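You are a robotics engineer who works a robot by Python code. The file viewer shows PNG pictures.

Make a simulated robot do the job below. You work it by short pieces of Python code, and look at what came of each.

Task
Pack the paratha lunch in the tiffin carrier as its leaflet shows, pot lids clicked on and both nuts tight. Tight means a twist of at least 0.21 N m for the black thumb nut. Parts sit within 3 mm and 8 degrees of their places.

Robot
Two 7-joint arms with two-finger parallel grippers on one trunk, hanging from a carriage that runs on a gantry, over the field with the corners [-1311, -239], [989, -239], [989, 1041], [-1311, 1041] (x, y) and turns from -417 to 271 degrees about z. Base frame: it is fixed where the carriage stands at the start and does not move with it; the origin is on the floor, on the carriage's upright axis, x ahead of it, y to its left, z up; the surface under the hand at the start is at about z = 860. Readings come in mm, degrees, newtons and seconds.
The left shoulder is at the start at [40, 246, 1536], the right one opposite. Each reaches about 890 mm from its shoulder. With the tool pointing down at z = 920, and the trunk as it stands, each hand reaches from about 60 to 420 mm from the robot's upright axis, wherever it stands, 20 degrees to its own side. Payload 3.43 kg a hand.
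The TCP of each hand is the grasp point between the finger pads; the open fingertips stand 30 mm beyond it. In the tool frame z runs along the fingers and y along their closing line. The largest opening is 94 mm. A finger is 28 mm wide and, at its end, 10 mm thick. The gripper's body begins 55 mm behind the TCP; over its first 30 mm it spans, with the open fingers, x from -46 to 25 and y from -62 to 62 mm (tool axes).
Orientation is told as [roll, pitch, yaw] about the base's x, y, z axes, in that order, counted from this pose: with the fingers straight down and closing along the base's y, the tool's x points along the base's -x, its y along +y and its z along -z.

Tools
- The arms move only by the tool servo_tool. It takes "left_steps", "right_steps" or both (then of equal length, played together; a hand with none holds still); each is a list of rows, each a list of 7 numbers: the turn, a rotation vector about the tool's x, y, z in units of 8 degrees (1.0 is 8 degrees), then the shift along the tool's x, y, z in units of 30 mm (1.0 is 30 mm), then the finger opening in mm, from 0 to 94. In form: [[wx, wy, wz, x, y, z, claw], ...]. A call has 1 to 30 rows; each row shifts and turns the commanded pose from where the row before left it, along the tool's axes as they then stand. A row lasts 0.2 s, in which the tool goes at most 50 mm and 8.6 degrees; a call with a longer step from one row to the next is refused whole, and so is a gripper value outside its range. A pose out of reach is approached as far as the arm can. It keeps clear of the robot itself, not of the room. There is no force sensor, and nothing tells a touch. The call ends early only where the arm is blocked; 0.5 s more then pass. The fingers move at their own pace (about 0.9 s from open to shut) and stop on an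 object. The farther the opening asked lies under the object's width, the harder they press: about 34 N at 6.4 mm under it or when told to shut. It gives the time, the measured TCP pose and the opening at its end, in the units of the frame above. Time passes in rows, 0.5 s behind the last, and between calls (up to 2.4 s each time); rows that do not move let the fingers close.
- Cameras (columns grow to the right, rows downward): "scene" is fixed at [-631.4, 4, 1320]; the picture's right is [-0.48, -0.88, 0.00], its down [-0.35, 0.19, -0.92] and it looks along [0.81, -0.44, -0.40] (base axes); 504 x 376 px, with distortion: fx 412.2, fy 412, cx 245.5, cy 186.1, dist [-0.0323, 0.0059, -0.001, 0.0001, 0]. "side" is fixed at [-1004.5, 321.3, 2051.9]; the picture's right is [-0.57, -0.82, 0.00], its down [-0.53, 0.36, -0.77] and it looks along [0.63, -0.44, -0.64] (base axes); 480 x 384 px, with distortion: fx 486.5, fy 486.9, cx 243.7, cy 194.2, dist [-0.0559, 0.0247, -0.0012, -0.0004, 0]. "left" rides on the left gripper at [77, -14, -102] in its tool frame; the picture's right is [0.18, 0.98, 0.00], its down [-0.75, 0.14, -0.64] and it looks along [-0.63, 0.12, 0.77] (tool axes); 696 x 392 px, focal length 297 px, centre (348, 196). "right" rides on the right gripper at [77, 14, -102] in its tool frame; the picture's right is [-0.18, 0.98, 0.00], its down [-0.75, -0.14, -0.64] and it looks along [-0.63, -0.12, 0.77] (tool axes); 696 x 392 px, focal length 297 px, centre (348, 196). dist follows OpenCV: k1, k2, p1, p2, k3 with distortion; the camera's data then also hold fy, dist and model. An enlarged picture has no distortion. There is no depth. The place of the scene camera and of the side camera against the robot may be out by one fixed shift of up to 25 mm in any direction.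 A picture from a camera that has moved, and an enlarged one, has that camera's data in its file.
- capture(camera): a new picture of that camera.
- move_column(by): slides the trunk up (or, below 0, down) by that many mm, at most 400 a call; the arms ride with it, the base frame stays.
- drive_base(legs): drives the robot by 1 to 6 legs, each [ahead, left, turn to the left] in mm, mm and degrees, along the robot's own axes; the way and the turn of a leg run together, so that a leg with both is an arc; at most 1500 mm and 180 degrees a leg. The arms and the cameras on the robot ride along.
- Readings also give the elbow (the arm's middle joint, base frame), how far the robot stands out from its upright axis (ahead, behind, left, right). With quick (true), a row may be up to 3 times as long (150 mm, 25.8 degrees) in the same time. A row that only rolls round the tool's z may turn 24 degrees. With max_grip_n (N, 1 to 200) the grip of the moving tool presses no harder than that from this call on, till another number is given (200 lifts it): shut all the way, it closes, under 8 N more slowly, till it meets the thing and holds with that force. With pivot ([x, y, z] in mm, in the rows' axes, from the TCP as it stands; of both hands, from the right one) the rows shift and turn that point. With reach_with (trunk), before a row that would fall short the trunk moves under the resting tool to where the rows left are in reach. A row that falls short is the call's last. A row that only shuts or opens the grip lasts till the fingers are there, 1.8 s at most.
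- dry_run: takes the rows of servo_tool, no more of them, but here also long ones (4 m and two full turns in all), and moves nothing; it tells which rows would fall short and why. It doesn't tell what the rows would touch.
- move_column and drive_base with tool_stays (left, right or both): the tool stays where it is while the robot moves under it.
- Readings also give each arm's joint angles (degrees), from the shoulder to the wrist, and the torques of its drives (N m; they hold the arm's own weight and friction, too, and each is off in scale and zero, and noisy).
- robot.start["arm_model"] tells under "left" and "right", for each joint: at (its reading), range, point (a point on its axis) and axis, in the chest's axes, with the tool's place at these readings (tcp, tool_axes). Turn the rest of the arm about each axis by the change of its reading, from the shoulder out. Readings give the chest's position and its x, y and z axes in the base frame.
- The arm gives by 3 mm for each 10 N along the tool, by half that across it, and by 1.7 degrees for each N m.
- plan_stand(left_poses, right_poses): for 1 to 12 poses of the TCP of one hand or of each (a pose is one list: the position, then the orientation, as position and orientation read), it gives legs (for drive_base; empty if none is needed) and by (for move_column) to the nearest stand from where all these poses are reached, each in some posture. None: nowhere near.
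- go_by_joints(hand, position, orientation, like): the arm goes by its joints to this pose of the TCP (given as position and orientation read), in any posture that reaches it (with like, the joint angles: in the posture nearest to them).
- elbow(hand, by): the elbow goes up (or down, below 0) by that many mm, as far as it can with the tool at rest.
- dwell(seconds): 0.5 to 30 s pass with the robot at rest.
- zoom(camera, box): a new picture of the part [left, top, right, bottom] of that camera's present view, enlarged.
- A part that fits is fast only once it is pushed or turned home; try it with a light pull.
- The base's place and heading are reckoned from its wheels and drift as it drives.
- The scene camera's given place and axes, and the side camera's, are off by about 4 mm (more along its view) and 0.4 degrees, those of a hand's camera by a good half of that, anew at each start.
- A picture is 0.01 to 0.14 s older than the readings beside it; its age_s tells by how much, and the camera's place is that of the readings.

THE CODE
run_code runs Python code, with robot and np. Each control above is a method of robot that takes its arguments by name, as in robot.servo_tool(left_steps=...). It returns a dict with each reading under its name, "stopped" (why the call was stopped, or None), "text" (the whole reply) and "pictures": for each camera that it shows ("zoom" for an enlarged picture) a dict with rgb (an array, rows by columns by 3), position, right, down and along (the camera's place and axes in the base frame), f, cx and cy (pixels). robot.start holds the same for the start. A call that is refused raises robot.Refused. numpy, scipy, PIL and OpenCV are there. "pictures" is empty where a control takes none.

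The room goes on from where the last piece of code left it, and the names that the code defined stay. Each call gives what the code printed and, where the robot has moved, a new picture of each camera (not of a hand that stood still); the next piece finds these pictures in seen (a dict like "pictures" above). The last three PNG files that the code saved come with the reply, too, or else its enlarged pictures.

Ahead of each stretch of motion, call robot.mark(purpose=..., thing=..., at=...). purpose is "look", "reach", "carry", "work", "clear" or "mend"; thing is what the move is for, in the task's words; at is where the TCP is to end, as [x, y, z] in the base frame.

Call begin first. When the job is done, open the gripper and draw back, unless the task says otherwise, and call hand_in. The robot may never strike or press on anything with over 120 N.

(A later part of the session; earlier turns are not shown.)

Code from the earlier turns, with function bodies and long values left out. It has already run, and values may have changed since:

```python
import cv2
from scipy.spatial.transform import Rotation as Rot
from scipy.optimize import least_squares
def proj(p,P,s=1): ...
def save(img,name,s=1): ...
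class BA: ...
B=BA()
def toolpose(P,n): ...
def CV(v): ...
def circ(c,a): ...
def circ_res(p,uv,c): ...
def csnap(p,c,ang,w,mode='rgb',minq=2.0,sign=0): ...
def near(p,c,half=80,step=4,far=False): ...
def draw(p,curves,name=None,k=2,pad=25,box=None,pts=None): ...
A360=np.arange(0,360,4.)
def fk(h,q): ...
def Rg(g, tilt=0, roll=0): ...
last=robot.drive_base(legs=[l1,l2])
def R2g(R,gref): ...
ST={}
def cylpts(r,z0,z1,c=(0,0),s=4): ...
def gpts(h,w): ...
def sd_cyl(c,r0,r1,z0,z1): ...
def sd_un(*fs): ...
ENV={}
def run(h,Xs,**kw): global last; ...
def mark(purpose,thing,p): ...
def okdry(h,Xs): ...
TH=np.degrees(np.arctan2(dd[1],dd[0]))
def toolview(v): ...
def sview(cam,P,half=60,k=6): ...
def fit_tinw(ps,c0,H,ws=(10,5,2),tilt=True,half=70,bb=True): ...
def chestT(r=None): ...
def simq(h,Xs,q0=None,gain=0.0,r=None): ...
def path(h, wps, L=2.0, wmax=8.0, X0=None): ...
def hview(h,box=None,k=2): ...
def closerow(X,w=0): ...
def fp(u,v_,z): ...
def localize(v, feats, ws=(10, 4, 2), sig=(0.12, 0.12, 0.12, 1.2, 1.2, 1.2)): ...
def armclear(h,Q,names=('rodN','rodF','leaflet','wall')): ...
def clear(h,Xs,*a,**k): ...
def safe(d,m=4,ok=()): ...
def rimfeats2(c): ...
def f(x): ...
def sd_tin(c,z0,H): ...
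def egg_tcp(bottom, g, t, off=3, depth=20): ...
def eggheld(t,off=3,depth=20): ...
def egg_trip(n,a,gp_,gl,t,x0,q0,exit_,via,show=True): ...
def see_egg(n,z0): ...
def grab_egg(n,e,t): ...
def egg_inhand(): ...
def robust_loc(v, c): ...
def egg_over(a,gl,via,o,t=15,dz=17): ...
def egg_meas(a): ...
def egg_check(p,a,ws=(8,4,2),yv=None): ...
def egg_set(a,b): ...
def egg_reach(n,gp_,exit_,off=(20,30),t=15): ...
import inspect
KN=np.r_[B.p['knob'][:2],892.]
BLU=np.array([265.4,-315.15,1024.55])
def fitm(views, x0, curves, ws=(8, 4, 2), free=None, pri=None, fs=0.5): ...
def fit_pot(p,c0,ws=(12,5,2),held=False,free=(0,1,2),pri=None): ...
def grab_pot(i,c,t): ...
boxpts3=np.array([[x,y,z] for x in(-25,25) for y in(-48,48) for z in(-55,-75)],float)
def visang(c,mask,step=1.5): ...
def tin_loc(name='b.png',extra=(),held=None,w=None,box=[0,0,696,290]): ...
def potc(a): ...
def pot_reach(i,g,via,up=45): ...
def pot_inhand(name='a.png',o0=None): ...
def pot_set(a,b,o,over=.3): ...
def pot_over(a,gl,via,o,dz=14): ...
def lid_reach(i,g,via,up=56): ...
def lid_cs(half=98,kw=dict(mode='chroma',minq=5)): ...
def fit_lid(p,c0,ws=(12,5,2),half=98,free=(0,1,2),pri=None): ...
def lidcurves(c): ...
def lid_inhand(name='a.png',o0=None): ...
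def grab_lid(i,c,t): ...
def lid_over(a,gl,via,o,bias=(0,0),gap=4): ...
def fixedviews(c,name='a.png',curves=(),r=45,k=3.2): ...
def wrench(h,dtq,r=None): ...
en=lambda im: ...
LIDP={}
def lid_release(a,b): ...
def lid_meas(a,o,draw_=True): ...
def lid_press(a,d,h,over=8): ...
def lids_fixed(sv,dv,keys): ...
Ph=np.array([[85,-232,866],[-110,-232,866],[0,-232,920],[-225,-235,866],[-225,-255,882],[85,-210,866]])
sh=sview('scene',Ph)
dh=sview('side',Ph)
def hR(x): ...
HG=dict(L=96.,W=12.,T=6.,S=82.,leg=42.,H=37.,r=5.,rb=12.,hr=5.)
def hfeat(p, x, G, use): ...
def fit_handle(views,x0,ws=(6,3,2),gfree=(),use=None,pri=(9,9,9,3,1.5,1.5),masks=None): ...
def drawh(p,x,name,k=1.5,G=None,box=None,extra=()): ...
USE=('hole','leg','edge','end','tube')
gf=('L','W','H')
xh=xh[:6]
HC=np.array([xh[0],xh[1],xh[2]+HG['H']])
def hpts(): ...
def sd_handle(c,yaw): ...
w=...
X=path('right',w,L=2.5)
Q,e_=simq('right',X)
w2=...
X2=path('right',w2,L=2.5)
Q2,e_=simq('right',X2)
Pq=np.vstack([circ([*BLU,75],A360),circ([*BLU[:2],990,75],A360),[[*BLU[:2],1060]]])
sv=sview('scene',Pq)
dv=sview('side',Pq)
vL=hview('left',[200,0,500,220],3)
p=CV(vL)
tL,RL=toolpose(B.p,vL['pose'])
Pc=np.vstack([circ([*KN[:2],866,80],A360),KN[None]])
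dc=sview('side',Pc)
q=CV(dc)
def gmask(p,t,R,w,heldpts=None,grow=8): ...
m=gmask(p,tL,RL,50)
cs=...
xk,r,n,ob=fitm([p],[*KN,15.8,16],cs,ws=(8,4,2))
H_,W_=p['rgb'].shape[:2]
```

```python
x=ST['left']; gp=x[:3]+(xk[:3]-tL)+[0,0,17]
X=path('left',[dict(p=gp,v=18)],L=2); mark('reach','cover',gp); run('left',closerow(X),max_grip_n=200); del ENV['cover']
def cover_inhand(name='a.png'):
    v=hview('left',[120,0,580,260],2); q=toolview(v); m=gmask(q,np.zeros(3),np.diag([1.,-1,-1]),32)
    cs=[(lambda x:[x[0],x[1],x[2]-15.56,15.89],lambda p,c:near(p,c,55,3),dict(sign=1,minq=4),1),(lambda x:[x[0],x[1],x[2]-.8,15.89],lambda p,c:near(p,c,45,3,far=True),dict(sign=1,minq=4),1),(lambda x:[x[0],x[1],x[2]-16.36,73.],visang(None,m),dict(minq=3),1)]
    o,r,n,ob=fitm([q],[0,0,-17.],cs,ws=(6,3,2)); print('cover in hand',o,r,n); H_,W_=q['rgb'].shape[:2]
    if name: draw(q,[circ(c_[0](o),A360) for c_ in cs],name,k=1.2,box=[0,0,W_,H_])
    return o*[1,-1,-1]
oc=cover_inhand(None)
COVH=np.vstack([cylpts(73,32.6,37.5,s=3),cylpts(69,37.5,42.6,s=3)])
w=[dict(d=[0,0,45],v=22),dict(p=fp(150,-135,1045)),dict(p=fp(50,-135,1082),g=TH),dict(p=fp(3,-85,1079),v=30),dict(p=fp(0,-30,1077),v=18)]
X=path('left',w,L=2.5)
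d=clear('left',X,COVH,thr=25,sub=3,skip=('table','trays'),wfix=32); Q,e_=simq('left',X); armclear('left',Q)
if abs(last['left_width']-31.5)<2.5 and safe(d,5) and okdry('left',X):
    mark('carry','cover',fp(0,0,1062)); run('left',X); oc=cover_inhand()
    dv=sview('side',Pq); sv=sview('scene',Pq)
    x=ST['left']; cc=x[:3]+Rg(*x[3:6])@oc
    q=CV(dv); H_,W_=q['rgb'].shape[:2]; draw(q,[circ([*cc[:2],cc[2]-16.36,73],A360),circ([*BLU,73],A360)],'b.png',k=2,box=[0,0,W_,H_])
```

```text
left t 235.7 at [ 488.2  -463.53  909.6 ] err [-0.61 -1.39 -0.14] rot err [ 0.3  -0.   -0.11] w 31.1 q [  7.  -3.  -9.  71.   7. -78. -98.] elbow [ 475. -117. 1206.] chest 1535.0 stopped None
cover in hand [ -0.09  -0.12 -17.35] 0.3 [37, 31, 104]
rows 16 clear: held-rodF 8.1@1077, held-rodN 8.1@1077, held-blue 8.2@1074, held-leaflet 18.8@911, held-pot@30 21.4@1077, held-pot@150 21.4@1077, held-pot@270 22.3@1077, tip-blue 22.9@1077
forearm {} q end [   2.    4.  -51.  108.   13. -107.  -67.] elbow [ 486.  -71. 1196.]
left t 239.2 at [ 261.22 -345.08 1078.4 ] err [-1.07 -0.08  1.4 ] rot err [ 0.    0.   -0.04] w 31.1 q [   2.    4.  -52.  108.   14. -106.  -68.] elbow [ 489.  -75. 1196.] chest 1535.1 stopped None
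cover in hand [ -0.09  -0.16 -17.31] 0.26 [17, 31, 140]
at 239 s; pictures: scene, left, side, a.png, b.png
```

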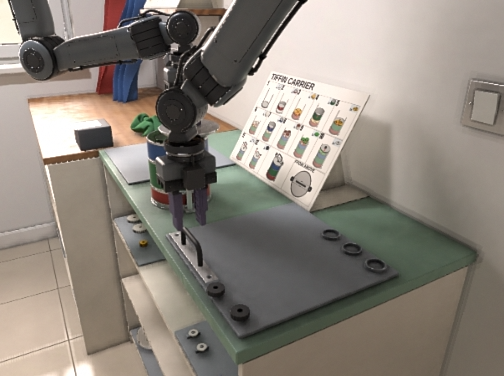

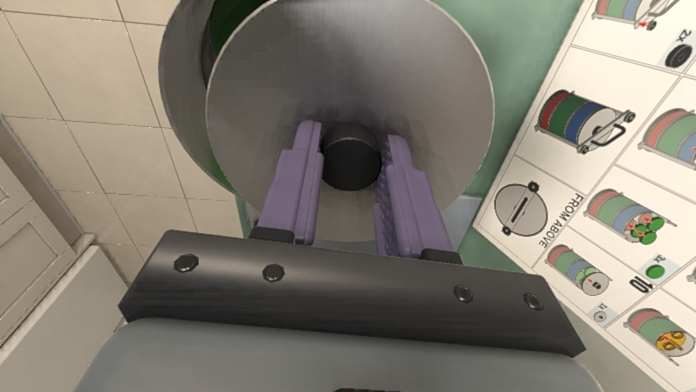

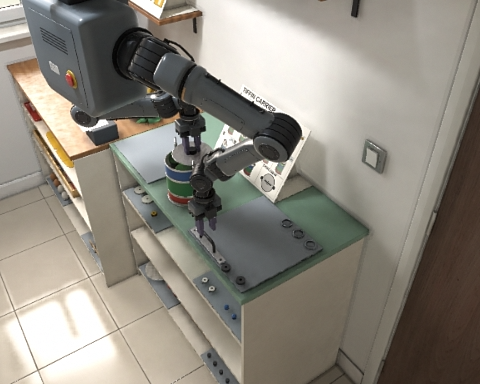

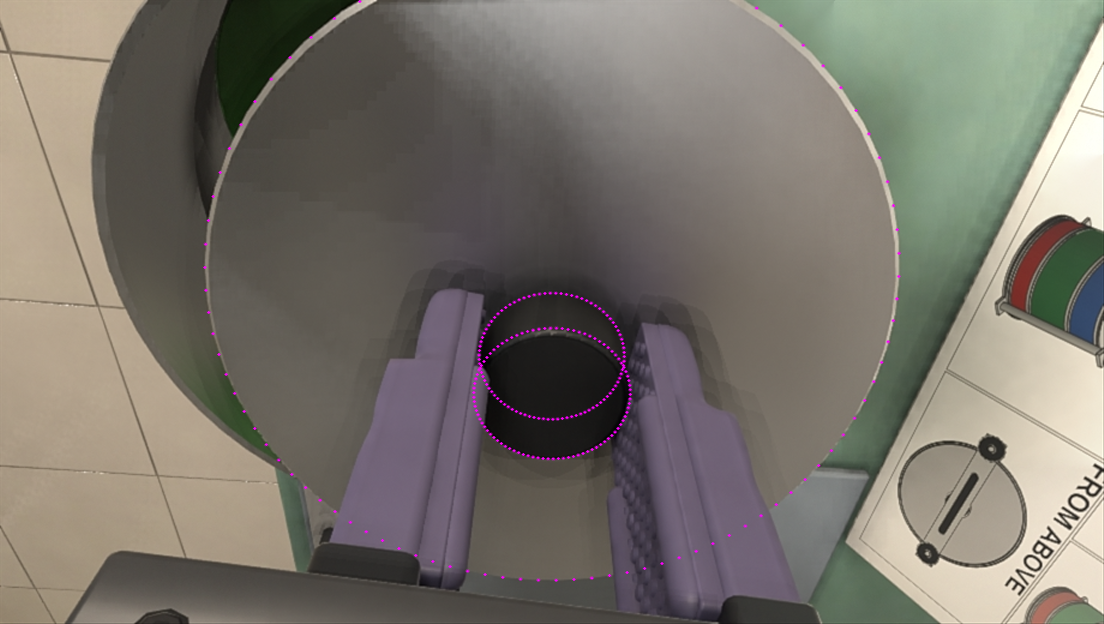

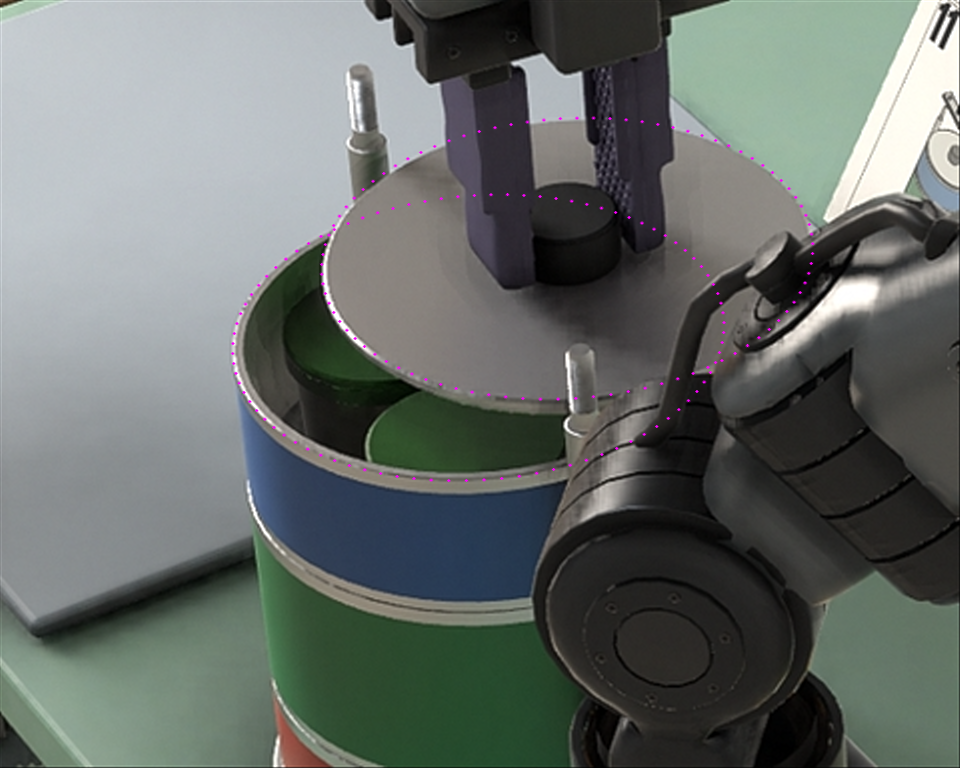

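```python
v=hview('left',[120,0,580,260],2); p=CV(v); t,R=toolpose(B.p,v['pose']); m=gmask(p,t,R,32,COVH)
c=np.r_[BLU,73.]; localize(v,[(c,visang(c,m),dict(sign=1,minq=4))],ws=(10,5,2)); p=CV(v); t,R=toolpose(B.p,v['pose']); ch=t+R@oc; print('hand says',ch,ch-cc)
draw(p,[circ(c,visang(c,m)(p,c)),circ([*BLU,70.05],visang(c,m)(p,c))],'a.png',k=2)
cs=[(lambda x:[x[0],x[1],x[2]-16.0,72.6],lambda p,c:near(p,c,80,2,far=True),dict(minq=2),1),(lambda x:[x[0],x[1],x[2]-15.56,15.89],lambda p,c:near(p,c,30,3)+30,dict(sign=1,minq=4),1),(lambda x:[x[0],x[1],x[2]-.5,15.6],lambda p,c:near(p,c,30,3,far=True),dict(sign=1,minq=4),1),(lambda x:[x[0],x[1],x[2]-16.4,73],lambda p,c:near(p,c,12,2)-90,dict(sign=-1,minq=4),1)]
xs,r,n,ob=fitm([CV(dv)],ch,cs,ws=(4,2),pri=np.array([3,3,3.])); print('side says',xs,xs-ch,r,n)
vv=hview('left',[460,100,660,300],5); save(vv['rgb'],'c.png')
```

```text
loc [ 0.    0.02 -0.    0.62 -0.07  0.68] n [61] res 0.2 tcp [ 261.4 -345.1 1078.2]
hand says [ 261.3  -345.23 1060.9 ] [-0.88 -0.08  1.2 ]
side says [ 260.04 -344.3  1060.15] [-1.26  0.93 -0.75] 0.26 [64, 21, 21, 13]
at 239 s; pictures: a.png, c.png
```

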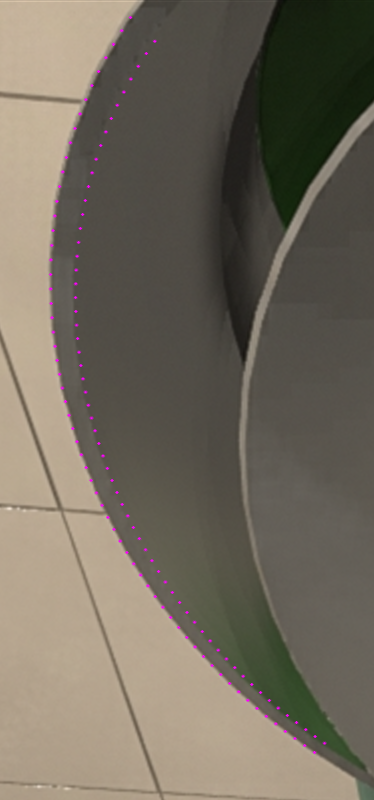

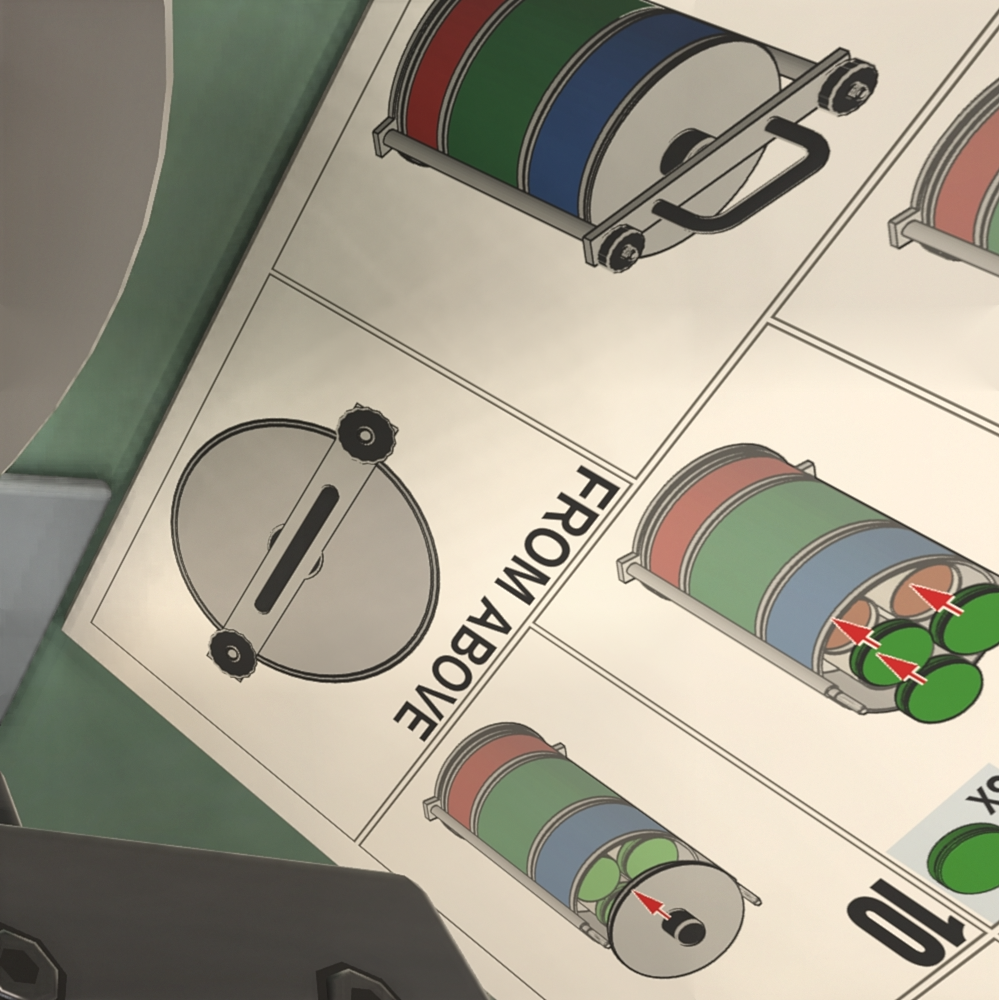

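```python
ph=CV(v); uvh=csnap(ph,c,visang(c,m)(ph,c),3,sign=1,minq=4); ps_=CV(dv)
ps2=CV(sv); H_,W_=ps2['rgb'].shape[:2]
def f(dl):
    r=[circ_res(ph,uvh,np.r_[BLU-dl,73.])/.5/np.sqrt(len(uvh)/15)]
    for p_,cf,wt,uv in ob: r.append(circ_res(p_,uv,cf(ch+dl))/.4/max(1,np.sqrt(len(uv)/8)))
    return np.concatenate(r+[(ch+dl-cc)/1.5])
o_=least_squares(f,np.zeros(3),loss='soft_l1'); cj=ch+o_.x; print(cj,o_.x,np.sqrt(np.diag(np.linalg.inv(o_.jac.T@o_.jac))))
print([np.round(np.median(circ_res(p_,uv,cf(cj))),2) for p_,cf,wt,uv in ob],np.round(np.std(circ_res(ph,uvh,np.r_[BLU-o_.x,73.])),2))
draw(ps_,[circ(c_[0](cj),A360) for c_ in cs],'b.png',k=3.5)
draw(ps2,[circ(c_[0](cj),A360) for c_ in cs],'a.png',k=2.5);
```

```text
[ 260.7  -344.48 1059.74] [-0.6   0.75 -1.16] [0.07 0.05 0.06]
[np.float64(0.03), np.float64(-0.37), np.float64(-0.4), np.float64(-0.0)] 0.35
at 239 s; pictures: b.png, a.png
```

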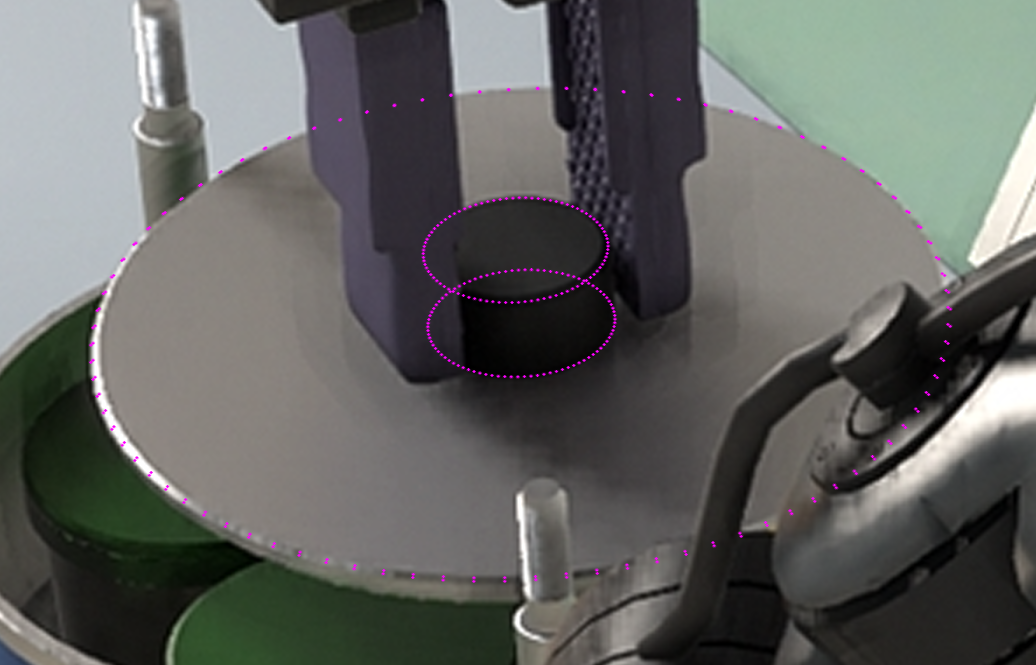

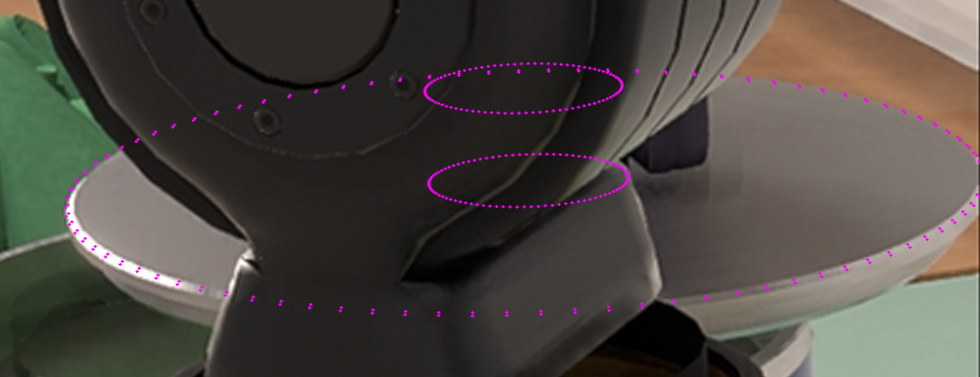

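```python
T=np.array([265.35,-315.2,1044.9]); d=T-cj
X=path('left',[dict(d=[d[0],d[1],-3.5],v=12),dict(d=[0,0,d[2]+3.5-.8],v=5)],L=1.5); print(np.round(X[:,:3]-X[-1,:3],1))
run('left',X)
dv=sview('side',Pq); sv=sview('scene',Pq)
xs,r,n,ob=fitm([CV(dv)],T,cs,ws=(4,2),pri=np.array([.5,.5,3.])); print('side says',xs,xs-T,r,n)
draw(CV(dv),[circ(c_[0](T),A360) for c_ in cs],'b.png',k=3.5,pad=45)
draw(CV(sv),[circ(c_[0](T),A360) for c_ in cs],'a.png',k=2.5,pad=45);
```

```text
[[ -4.6 -29.3  15.6]
 [ -4.1 -25.7  15.2]
 [ -2.6 -16.1  14.1]
 [ -0.9  -5.8  12.7]
 [ -0.1  -0.3   9.9]
 [  0.   -0.    5.6]
 [  0.   -0.    1.5]
 [  0.    0.    0. ]]
left t 240.8 at [ 268.13 -316.58 1061.8 ] err [ 1.19 -0.86  0.44] rot err [ 0.    0.   -0.04] w 31.1 q [  -1.    8.  -54.  110.   14. -104.  -66.] elbow [ 502.  -49. 1196.] chest 1535.1 stopped None
side says [ 265.41 -315.15 1045.65] [0.06 0.05 0.75] 0.25 [64, 21, 21, 13]
at 241 s; pictures: scene, left, side, b.png, a.png
```

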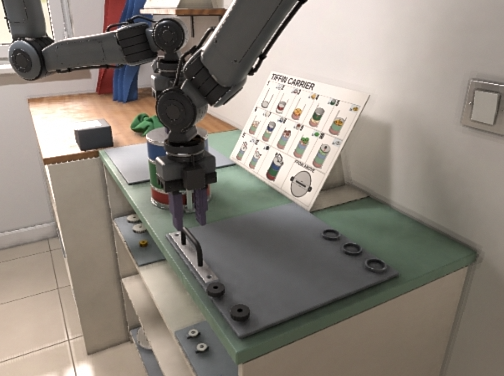

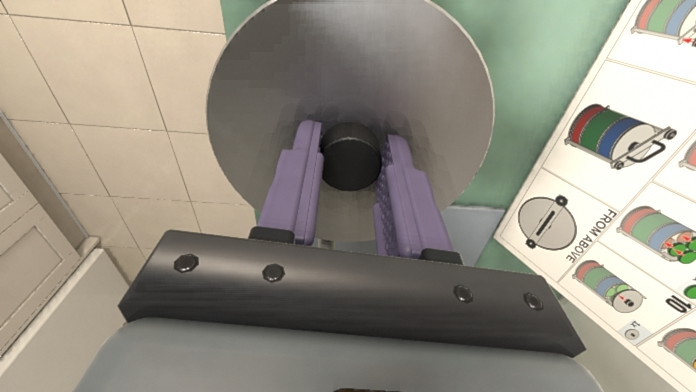

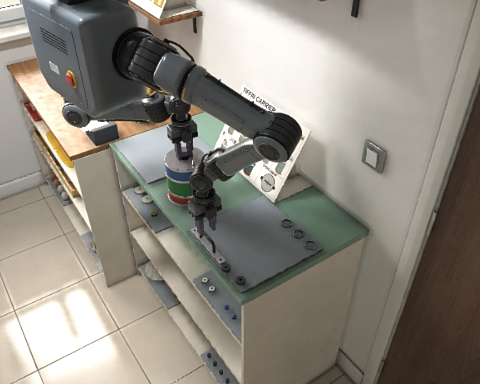

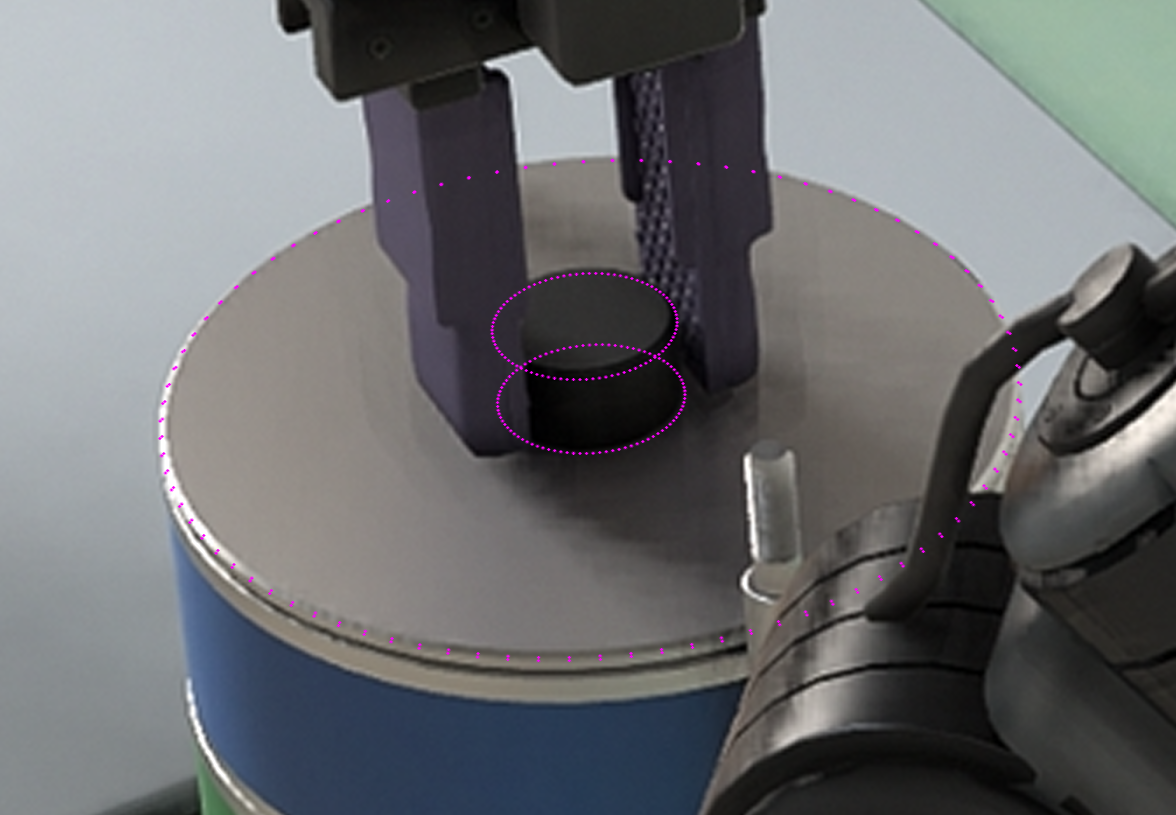

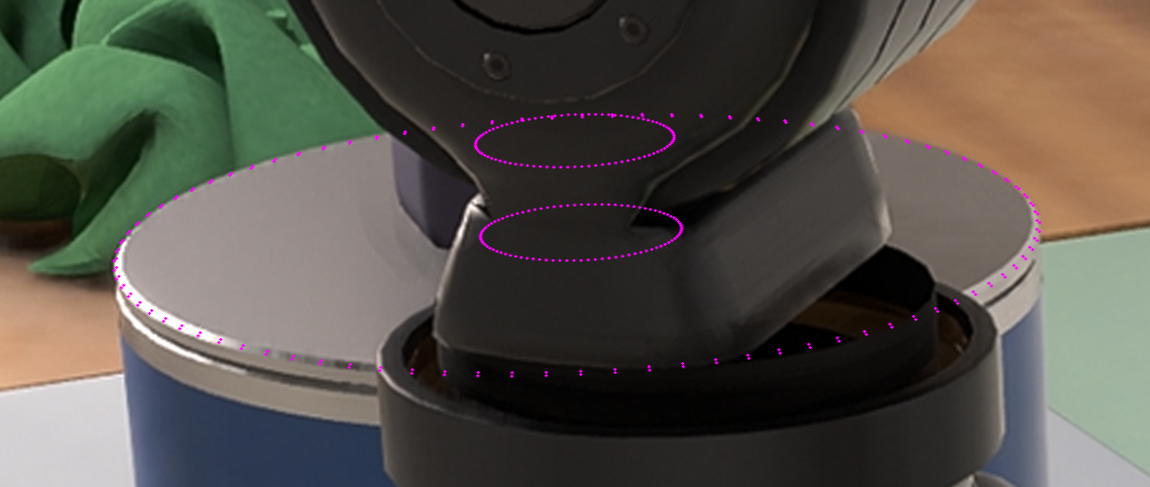

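```python
COV=np.array([265.4,-315.15,1045.4]); ENV['cover']=sd_un(sd_cyl(COV,0,73,1024,1029.7),sd_cyl(COV,0,16,1029,1045.4))
rodN=np.array([184.2,-306.7]); rodF=np.array([346.7,-323.7])
def camuv(x,h,P):
    R=Rg(*x[3:6]); Q=(np.array(P)-x[:3])@R; s=1 if h=='right' else -1
    d=Q-[77,14*s,-102]; r=np.array([-.18*s,.98,0]); dn=np.array([-.75,-.14*s,-.64]); al=np.array([-.63,-.12*s,.77]); return np.stack([348+297*(d@r)/(d@al),196+297*(d@dn)/(d@al),d@al],1)
x1=ST['left'].copy(); x1[6]=50
for p_,g,t_ in(([540,-270,1120],15,-28),([540,-240,1110],25,-30),([550,-300,1120],5,-30),([520,-230,1100],30,-33)):
    X=path('left',[dict(d=[0,0,45],v=22),dict(p=[360,-290,1135],g=g/3),dict(p=p_,g=g,t=t_,w=70)],L=2.5,X0=x1)
    d=clear('left',X,thr=25,sub=2); Q,e_=simq('left',X); armclear('left',Q); print(e_.max().round(1),np.round(Q.min(0)),np.round(Q.max(0)),okdry('left',X)); print(np.round(camuv(X[-1],'left',[[*rodF,1050],[*rodF,1085],[*rodN,1050],[*rodN,1085]])).tolist())
```

```text
rows 11 clear: tip-cover 4.0@1064, fin-cover 20.2@1064, tip-pot@150 20.7@1064, tip-pot@270 20.7@1064, tip-pot@30 20.7@1064, tip-rodF 23.5@1120
forearm {} q end [ -15.  -19.   23.  130.   29. -115. -137.] elbow [ 377.   -6. 1214.]
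left hand would fall short: row 9, 10, 11 (row 9: the arm would meet the robot's body; short by 12.0 mm and 2.0 degrees; another posture of the arm reaches the last pose; with reach_with the robot looks for a place from which the rows are in reach)
48.8 [ -24.  -19.  -54.  110.   13. -115. -137.] [  -0.   15.   23.  135.   34. -104.  -63.] False
[[327.0, 199.0, 340.0], [323.0, 228.0, 327.0], [282.0, 227.0, 473.0], [278.0, 249.0, 460.0]]
rows 12 clear: tip-cover 3.8@1063, fin-cover 20.0@1063, tip-pot@150 20.5@1063, tip-pot@270 20.5@1063, tip-pot@30 20.5@1063, tip-rodF 23.2@1123
forearm {} q end [ -20.  -19.   23.  132.   44. -115. -144.] elbow [ 369.   24. 1221.]
left hand would fall short: row 11, 12 (row 11: the arm would meet the robot's body; short by 22.0 mm and 4.0 degrees; another posture of the arm reaches the last pose; with reach_with the robot looks for a place from which the rows are in reach)
34.1 [ -29.  -19.  -54.  110.   13. -115. -144.] [  -0.   15.   23.  137.   46. -104.  -61.] False
[[319.0, 202.0, 345.0], [315.0, 231.0, 333.0], [260.0, 223.0, 465.0], [256.0, 245.0, 453.0]]
rows 11 clear: tip-cover 4.0@1064, fin-cover 20.3@1064, tip-pot@150 20.7@1064, tip-pot@270 20.7@1064, tip-pot@30 20.7@1064, tip-rodF 23.0@1121
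forearm {} q end [  -5.  -20.   29.  123.   16. -115. -138.] elbow [ 382.  -59. 1210.]
left hand would fall short: row 9, 10, 11 (row 9: joint 6 at its end (1 is at the shoulder); short by 41.0 mm and 7.0 degrees; another posture of the arm reaches the last pose; with reach_with the robot looks for a place from which the rows are in reach)
78.3 [ -20.  -20.  -54.  110.   13. -115. -138.] [  -1.   13.   29.  134.   27. -104.  -64.] False
[[331.0, 194.0, 344.0], [327.0, 223.0, 332.0], [302.0, 224.0, 490.0], [299.0, 245.0, 478.0]]
rows 12 clear: tip-cover 3.9@1064, fin-cover 20.2@1064, tip-pot@150 20.6@1064, tip-pot@270 20.6@1064, tip-pot@30 20.6@1064, tip-rodF 24.0@1119
forearm {} q end [ -24.  -20.   19.  132.   57. -115. -150.] elbow [ 361.   42. 1229.]
left hand would fall short: row 10, 11 (row 10: the arm would meet the robot's body; short by 11.0 mm and 2.0 degrees; another posture of the arm reaches the last pose; with reach_with the robot looks for a place from which the rows are in reach)
23.1 [ -31.  -20.  -54.  110.   13. -115. -150.] [  -0.   16.   19.  138.   58. -104.  -60.] False
[[321.0, 197.0, 330.0], [317.0, 228.0, 319.0], [251.0, 213.0, 444.0], [247.0, 236.0, 433.0]]
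at 241 s; pictures: scene, side
```

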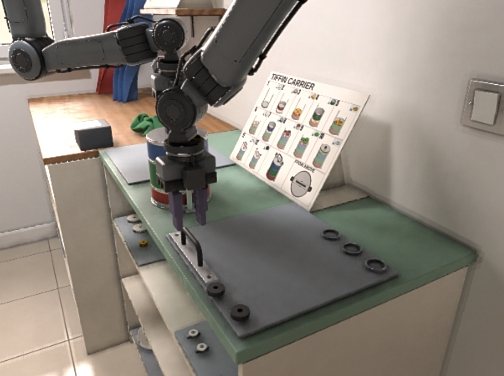

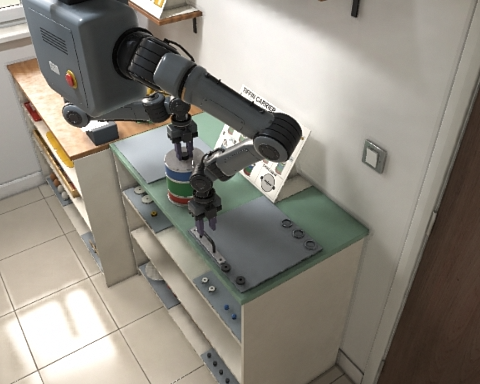

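```python
res=[]
for az in(5,20,35):
  for dist in(150,190):
    for z in(1040,1075):
      for t_ in(-30,-42):
        p_=np.r_[rodF+dist*np.array([np.cos(np.radians(az)),np.sin(np.radians(az))]),z]; g=az-3
        X=path('left',[dict(d=[0,0,35],v=22),dict(p=fp(70,70,1105),g=g/3,t=t_/4),dict(p=p_,g=g,t=t_,w=70)],L=2.5,X0=x1); Q,e_=simq('left',X)
        uv=camuv(X[-1],'left',[[*rodF,1085],[*rodN,1085]])
        c_,Rch=chestT(); t0,R0,pts,axs=fk('left',Q[-1]); pts=pts@Rch.T+c_; s=np.linspace(0,1,10)[:,None]; A=np.vstack([pts[3]+s*(pts[4]-pts[3]),pts[4]+s*(pts[5]-pts[4])]); da=np.linalg.norm(A[:,:2]-rodF,axis=1).min()-55-105
        res.append((round(e_.max(),1),az,dist,z,t_,np.round(uv[:,:2]).ravel().tolist(),round(da),np.round(Q[-1]).tolist(),round(Q[:,5].min())))
for r in sorted(res)[:14]: print(r)
```

```text
(np.float64(1.2), 5, 150, 1040, -30, [325.0, 298.0, 298.0, 297.0], 16, [-11.0, -18.0, 15.0, 112.0, 36.0, -113.0, -150.0], -113)
(np.float64(1.7), 20, 150, 1075, -30, [329.0, 257.0, 271.0, 267.0], 24, [-21.0, -17.0, 10.0, 125.0, 50.0, -113.0, -146.0], -113)
(np.float64(1.7), 20, 190, 1040, -30, [323.0, 298.0, 271.0, 295.0], 52, [-17.0, -20.0, 21.0, 118.0, 50.0, -113.0, -157.0], -113)
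(np.float64(1.8), 35, 150, 1075, -30, [329.0, 257.0, 240.0, 262.0], 21, [-29.0, -19.0, 5.0, 131.0, 72.0, -107.0, -153.0], -108)
(np.float64(2.0), 20, 150, 1040, -30, [325.0, 298.0, 267.0, 294.0], 18, [-19.0, -20.0, 13.0, 119.0, 54.0, -109.0, -155.0], -109)
(np.float64(2.2), 35, 190, 1075, -30, [328.0, 262.0, 247.0, 265.0], 56, [-29.0, -19.0, 13.0, 131.0, 70.0, -112.0, -157.0], -112)
(np.float64(5.1), 5, 190, 1040, -30, [323.0, 298.0, 300.0, 298.0], 42, [-8.0, -17.0, 23.0, 110.0, 30.0, -115.0, -151.0], -115)
(np.float64(6.6), 35, 190, 1040, -30, [323.0, 298.0, 242.0, 292.0], 51, [-25.0, -23.0, 18.0, 124.0, 74.0, -109.0, -168.0], -109)
(np.float64(12.3), 20, 190, 1075, -30, [328.0, 262.0, 275.0, 270.0], 58, [-18.0, -18.0, 19.0, 124.0, 45.0, -115.0, -150.0], -115)
(np.float64(13.6), 35, 150, 1040, -30, [325.0, 298.0, 234.0, 291.0], 15, [-25.0, -23.0, 11.0, 123.0, 78.0, -104.0, -167.0], -108)
(np.float64(18.9), 5, 150, 1075, -30, [329.0, 257.0, 302.0, 271.0], 21, [-12.0, -18.0, 15.0, 118.0, 30.0, -115.0, -143.0], -115)
(np.float64(34.2), 5, 190, 1075, -30, [328.0, 262.0, 303.0, 274.0], 44, [-8.0, -19.0, 24.0, 116.0, 22.0, -115.0, -145.0], -115)
(np.float64(36.3), 35, 150, 1075, -42, [333.0, 223.0, 249.0, 217.0], 48, [-24.0, -23.0, 18.0, 126.0, 74.0, -115.0, -167.0], -115)
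(np.float64(37.6), 20, 150, 1040, -42, [328.0, 261.0, 275.0, 246.0], 43, [-13.0, -23.0, 26.0, 114.0, 52.0, -115.0, -165.0], -115)
at 241 s; pictures: none, as the robot has not moved
```

```python
x0=ST['left'].copy(); x1=x0.copy(); x1[6]=50
w=[dict(d=[0,0,34],v=20),dict(p=fp(50,-62,1108)),dict(p=[450,-385,1090],g=0),dict(p=[600,-380,1030])]
X=np.vstack([x0,x1,path('left',w,L=2.5,X0=x1)[1:]]); d=clear('left',X[1:],thr=25,sub=3); Q,e_=simq('left',X); armclear('left',Q); print(e_.max(),np.round(Q.min(0)),np.round(Q.max(0)))
if safe(d,2) and okdry('left',X):
    mark('clear','cover',X[-1]); run('left',X)
v=hview('right',[240,0,460,260],4); p=CV(v); t,R=toolpose(B.p,v['pose']); m=gmask(p,t,R,34,grow=4)
xq=fit_handle([p],xh,ws=(14,6,3),use=('hole-1','edge','tube','end_far'),masks=[m],pri=(3,3,3,.5,.05,.05)); print(xq-xh,t-ST['right'][:3],R2g(R,360))
H_,W_=p['rgb'].shape[:2]; drawh(p,xq,'a.png',1.1,box=[0,0,W_,H_])
dv=sview('side',Pq); xs,r,n,ob=fitm([CV(dv)],COV,cs,ws=(4,2),pri=np.array([.5,.5,3.])); print('cover',xs); draw(CV(dv),[circ(c_[0](COV),A360) for c_ in cs],'b.png',k=3,pad=45);
```

```text
rows 13 clear: tip-cover 3.1@1063, tip-rodF 14.5@1104, fin-cover 19.4@1063, tip-pot@150 19.8@1063, tip-pot@270 19.8@1063, tip-pot@30 19.8@1063
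forearm {} q end [  -6.    1.    6.  105.   10.  -99. -115.] elbow [ 490.  -36. 1195.]
0.2537661567044678 [  -7.    1.  -54.  105.   10. -111. -115.] [  1.   8.   6. 115.  14. -99. -65.]
left t 244.5 at [ 599.82 -381.05 1031.3 ] err [-0.18 -1.05  1.3 ] rot err [ 0.    0.   -0.31] w 50.2 q [  -6.    2.    5.  105.   13.  -99. -118.] elbow [ 500.  -36. 1194.] chest 1534.6 stopped None
Traceback (most recent call last):
  File "code140", line 7, in <module>
    xq=fit_handle([p],xh,ws=(14,6,3),use=('hole-1','edge','tube','end_far'),masks=[m],pri=(3,3,3,.5,.05,.05)); print(xq-xh,t-ST['right'][:3],R2g(R,360))
  File "code130", line 41, in fit_handle
    o_=least_squares(f,x,loss='cauchy',f_scale=.4,diff_step=None); x=o_.x
  File "code130", line 39, in f
    if m.any(): r[m]=((proj(p,P[ob[m,2].astype(int)])-ob[m,3:5])*ob[m,5:7]).sum(1)
                              ~^^^^^^^^^^^^^^^^^^^^^
IndexError: index 10 is out of bounds for axis 0 with size 10
at 245 s; pictures: scene, left, side, 999_zoom.png, 1000_zoom.png, 1001_zoom.png
```

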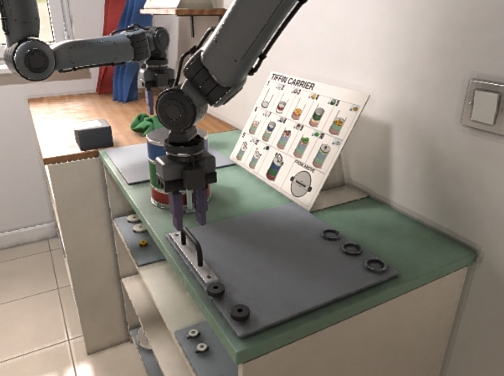

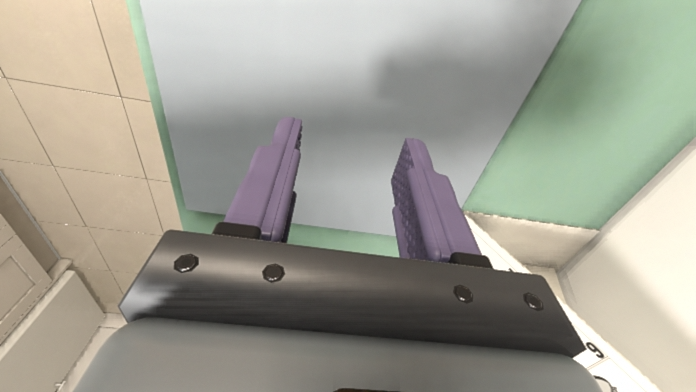

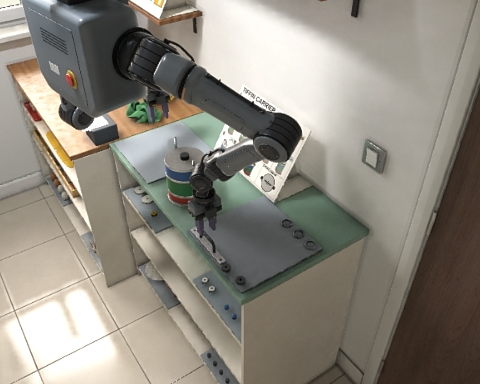

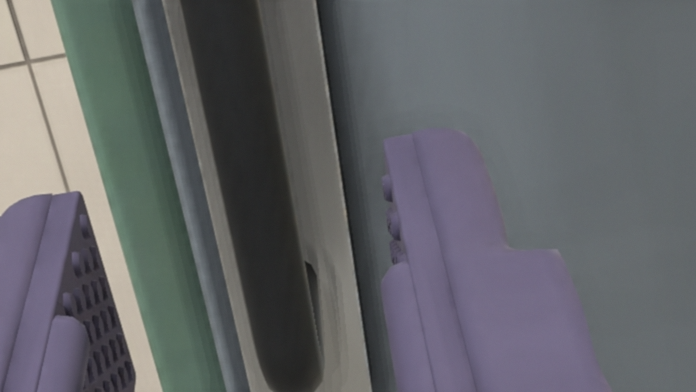

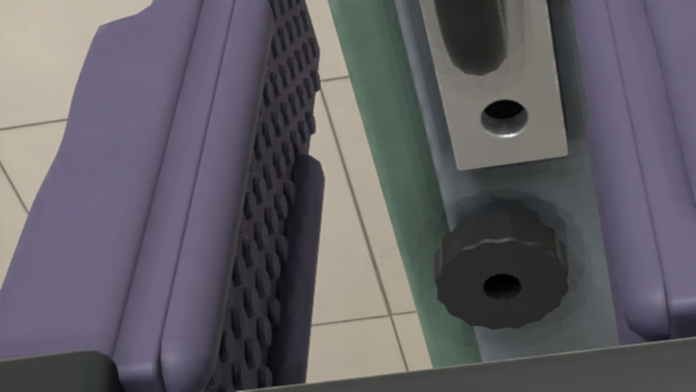

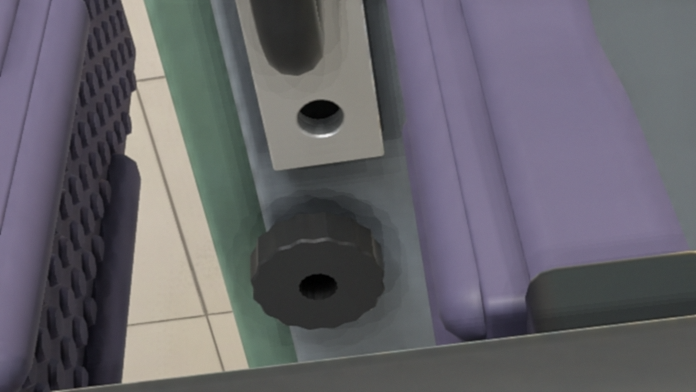

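```python
src=inspect.getsource(hfeat).replace("'edge_near' if s==sy else 'edge_far'","'edge%+d'%s").replace("'end_near' if s==sx else 'end_far'","'end%+d'%s"); exec(src)
src=inspect.getsource(fit_handle).replace("return np.r_[r,(y-xp)/pri*.3]","return np.r_[np.sign(r)*np.sqrt(np.log1p((r/.5)**2))*.5 if rob else r,(y-xp)/pri]").replace("def f(y):","def f(y,rob=True):").replace("least_squares(f,x,loss='cauchy',f_scale=.4,diff_step=None)","least_squares(f,x,x_scale=pri,jac=lambda y:np.stack([(f(y+e*1e-3)-f(y-e*1e-3))/2e-3 for e in np.eye(len(y))],1),max_nfev=25)").replace("r=f(x)[:len(ob)]","r=f(x,False)[:len(ob)]"); exec(src)
xh[4:]=0
xq=fit_handle([p],xh,ws=(14,6,3),use=('hole-1','edge','tube','end-1'),masks=[m],pri=(3,3,3,.5,.05,.05)); print(xq-xh,t-ST['right'][:3],R2g(R,360))
H_,W_=p['rgb'].shape[:2]; drawh(p,xq,'a.png',1.1,box=[0,0,W_,H_])
dv=sview('side',Pq); xs,r,n,ob=fitm([CV(dv)],COV,cs,ws=(4,2),pri=np.array([.5,.5,3.])); print('cover',xs); draw(CV(dv),[circ(c_[0](COV),A360) for c_ in cs],'b.png',k=3,pad=45);
```

```text
handle [ -12.52 -233.47  874.37    0.03   -0.      0.02] n 175 res 0.24 inl 0.7
[ 0.9  -0.96  0.79 -0.04 -0.    0.02] [-0.76 -0.4  -0.74] [np.float64(359.91656621049214), np.float64(-0.034866140246624606), np.float64(-0.08492926121903892)]
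cover [ 265.55 -314.89 1043.72]
at 245 s; pictures: a.png, b.png
```

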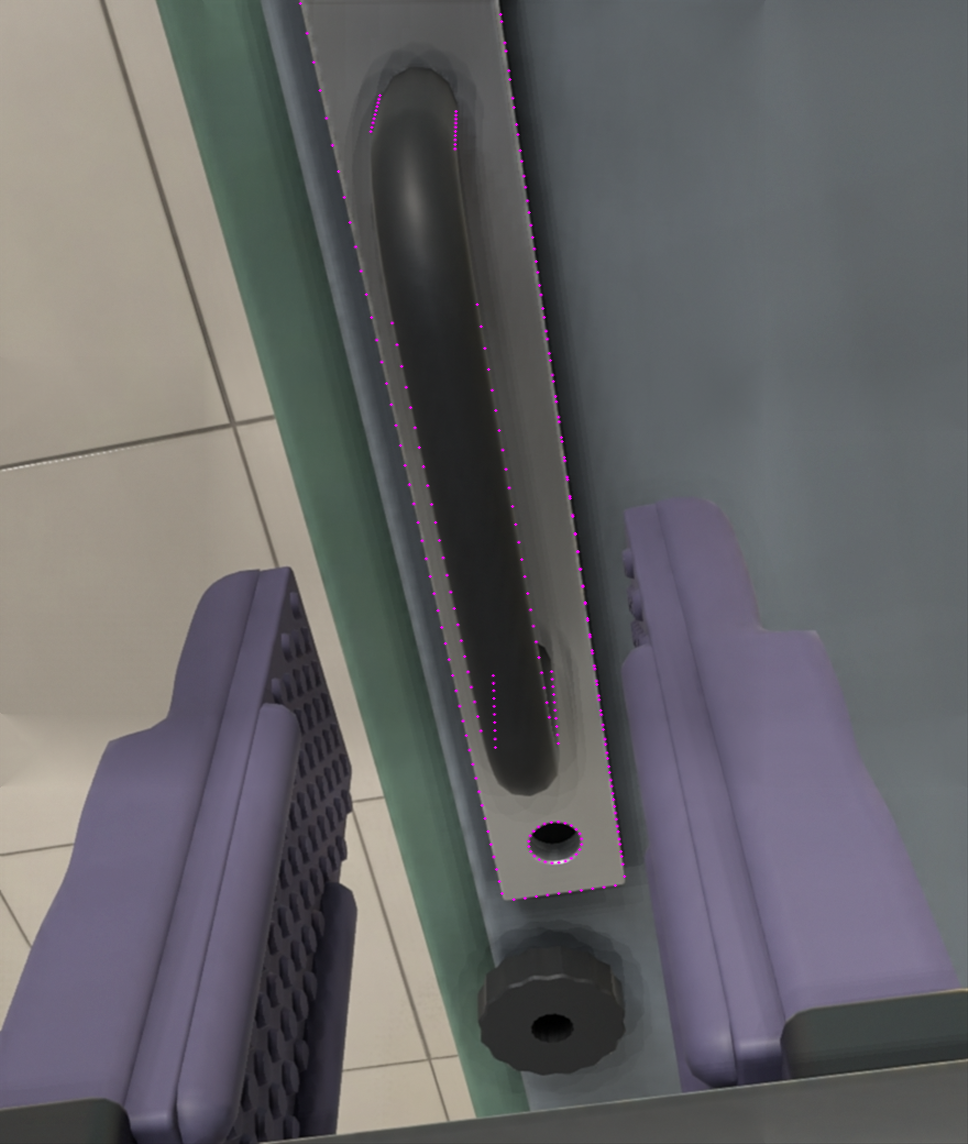

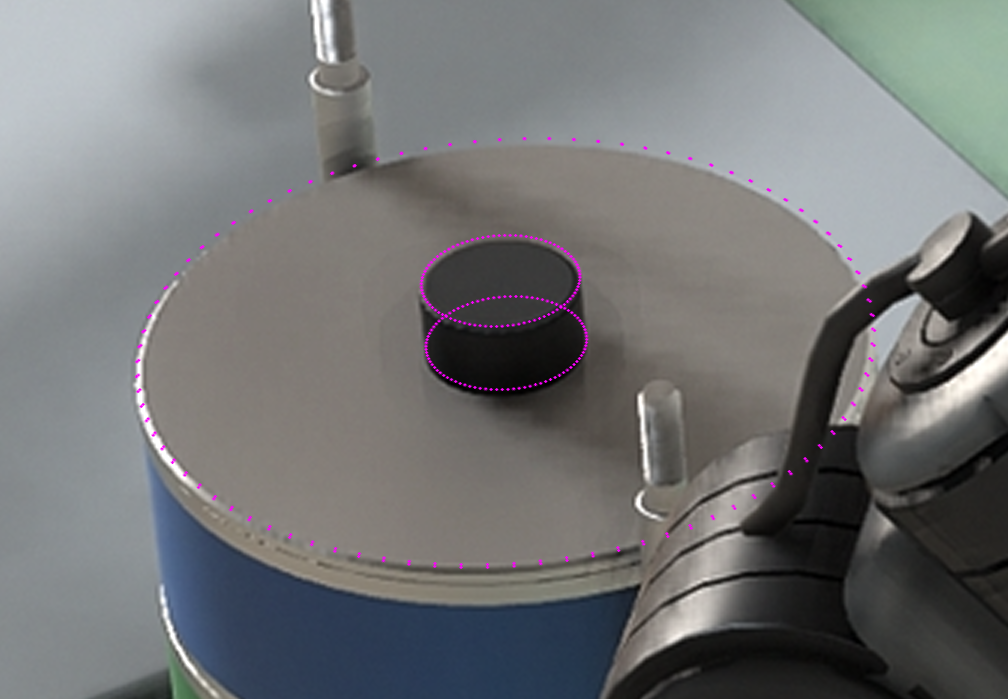

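```python
COV=np.array([265.4,-315.1,1044.2]); ENV['cover']=sd_un(sd_cyl(COV,0,73,1024,1028.7),sd_cyl(COV,0,16,1028,1044.3))
x=ST['right']; x[:3]+=.5*(t-(xq-xh)[:3]-x[:3]); gp=x[:3]+(xq[:3]+[0,0,HG['H']+15]-t)
X=path('right',[dict(p=gp,v=16,g=360.1)],L=2); clear('right',X,thr=15)
mark('reach','handle bar',gp); run('right',closerow(X),max_grip_n=200); del ENV['handle']
def handle_inhand(o0,name='a.png',ws=(10,5,2)):
    v=hview('right',[240,0,460,260],4); q=toolview(v); m=gmask(q,np.zeros(3),np.diag([1.,-1,-1]),10,grow=4)
    o=fit_handle([q],o0,ws=ws,use=('leg+1','edge','tube'),masks=[m],pri=(1,3,1,1,.3,2)); H_,W_=q['rgb'].shape[:2]
    if name: drawh(q,o,name,1.1,box=[0,0,W_,H_])
    return o
oh=handle_inhand(np.array([0,0,-15-HG['H'],0,0,0]))
sh=sview('scene',Ph); dh=sview('side',Ph); xg=fit_handle([CV(sh),CV(dh)],xh,ws=(4,2),use=('hole','leg','edge','end'),pri=(3,3,3,1,1,1)); drawh(CV(sh),xg,'b.png',1.8);
```

```text
rows 5 clear: tip-handle 11.7@928
right t 246.7 at [ -12.76 -232.53  928.8 ] err [-0.17  0.26  0.83] rot err [-0.1   0.   -0.21] w 9.0 q [  46.   57. -124.  114.  -23.  -45. -135.] elbow [-246. -311. 1379.] chest 1534.6 stopped None
handle [  1.08   0.24 -53.88   0.09  -0.01   0.55] n 62 res 0.03 inl 0.92
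handle [ -13.44 -232.56  873.67    0.08    0.01    0.88] n 383 res 0.02 inl 0.93
at 247 s; pictures: scene, right, side, a.png, b.png
```

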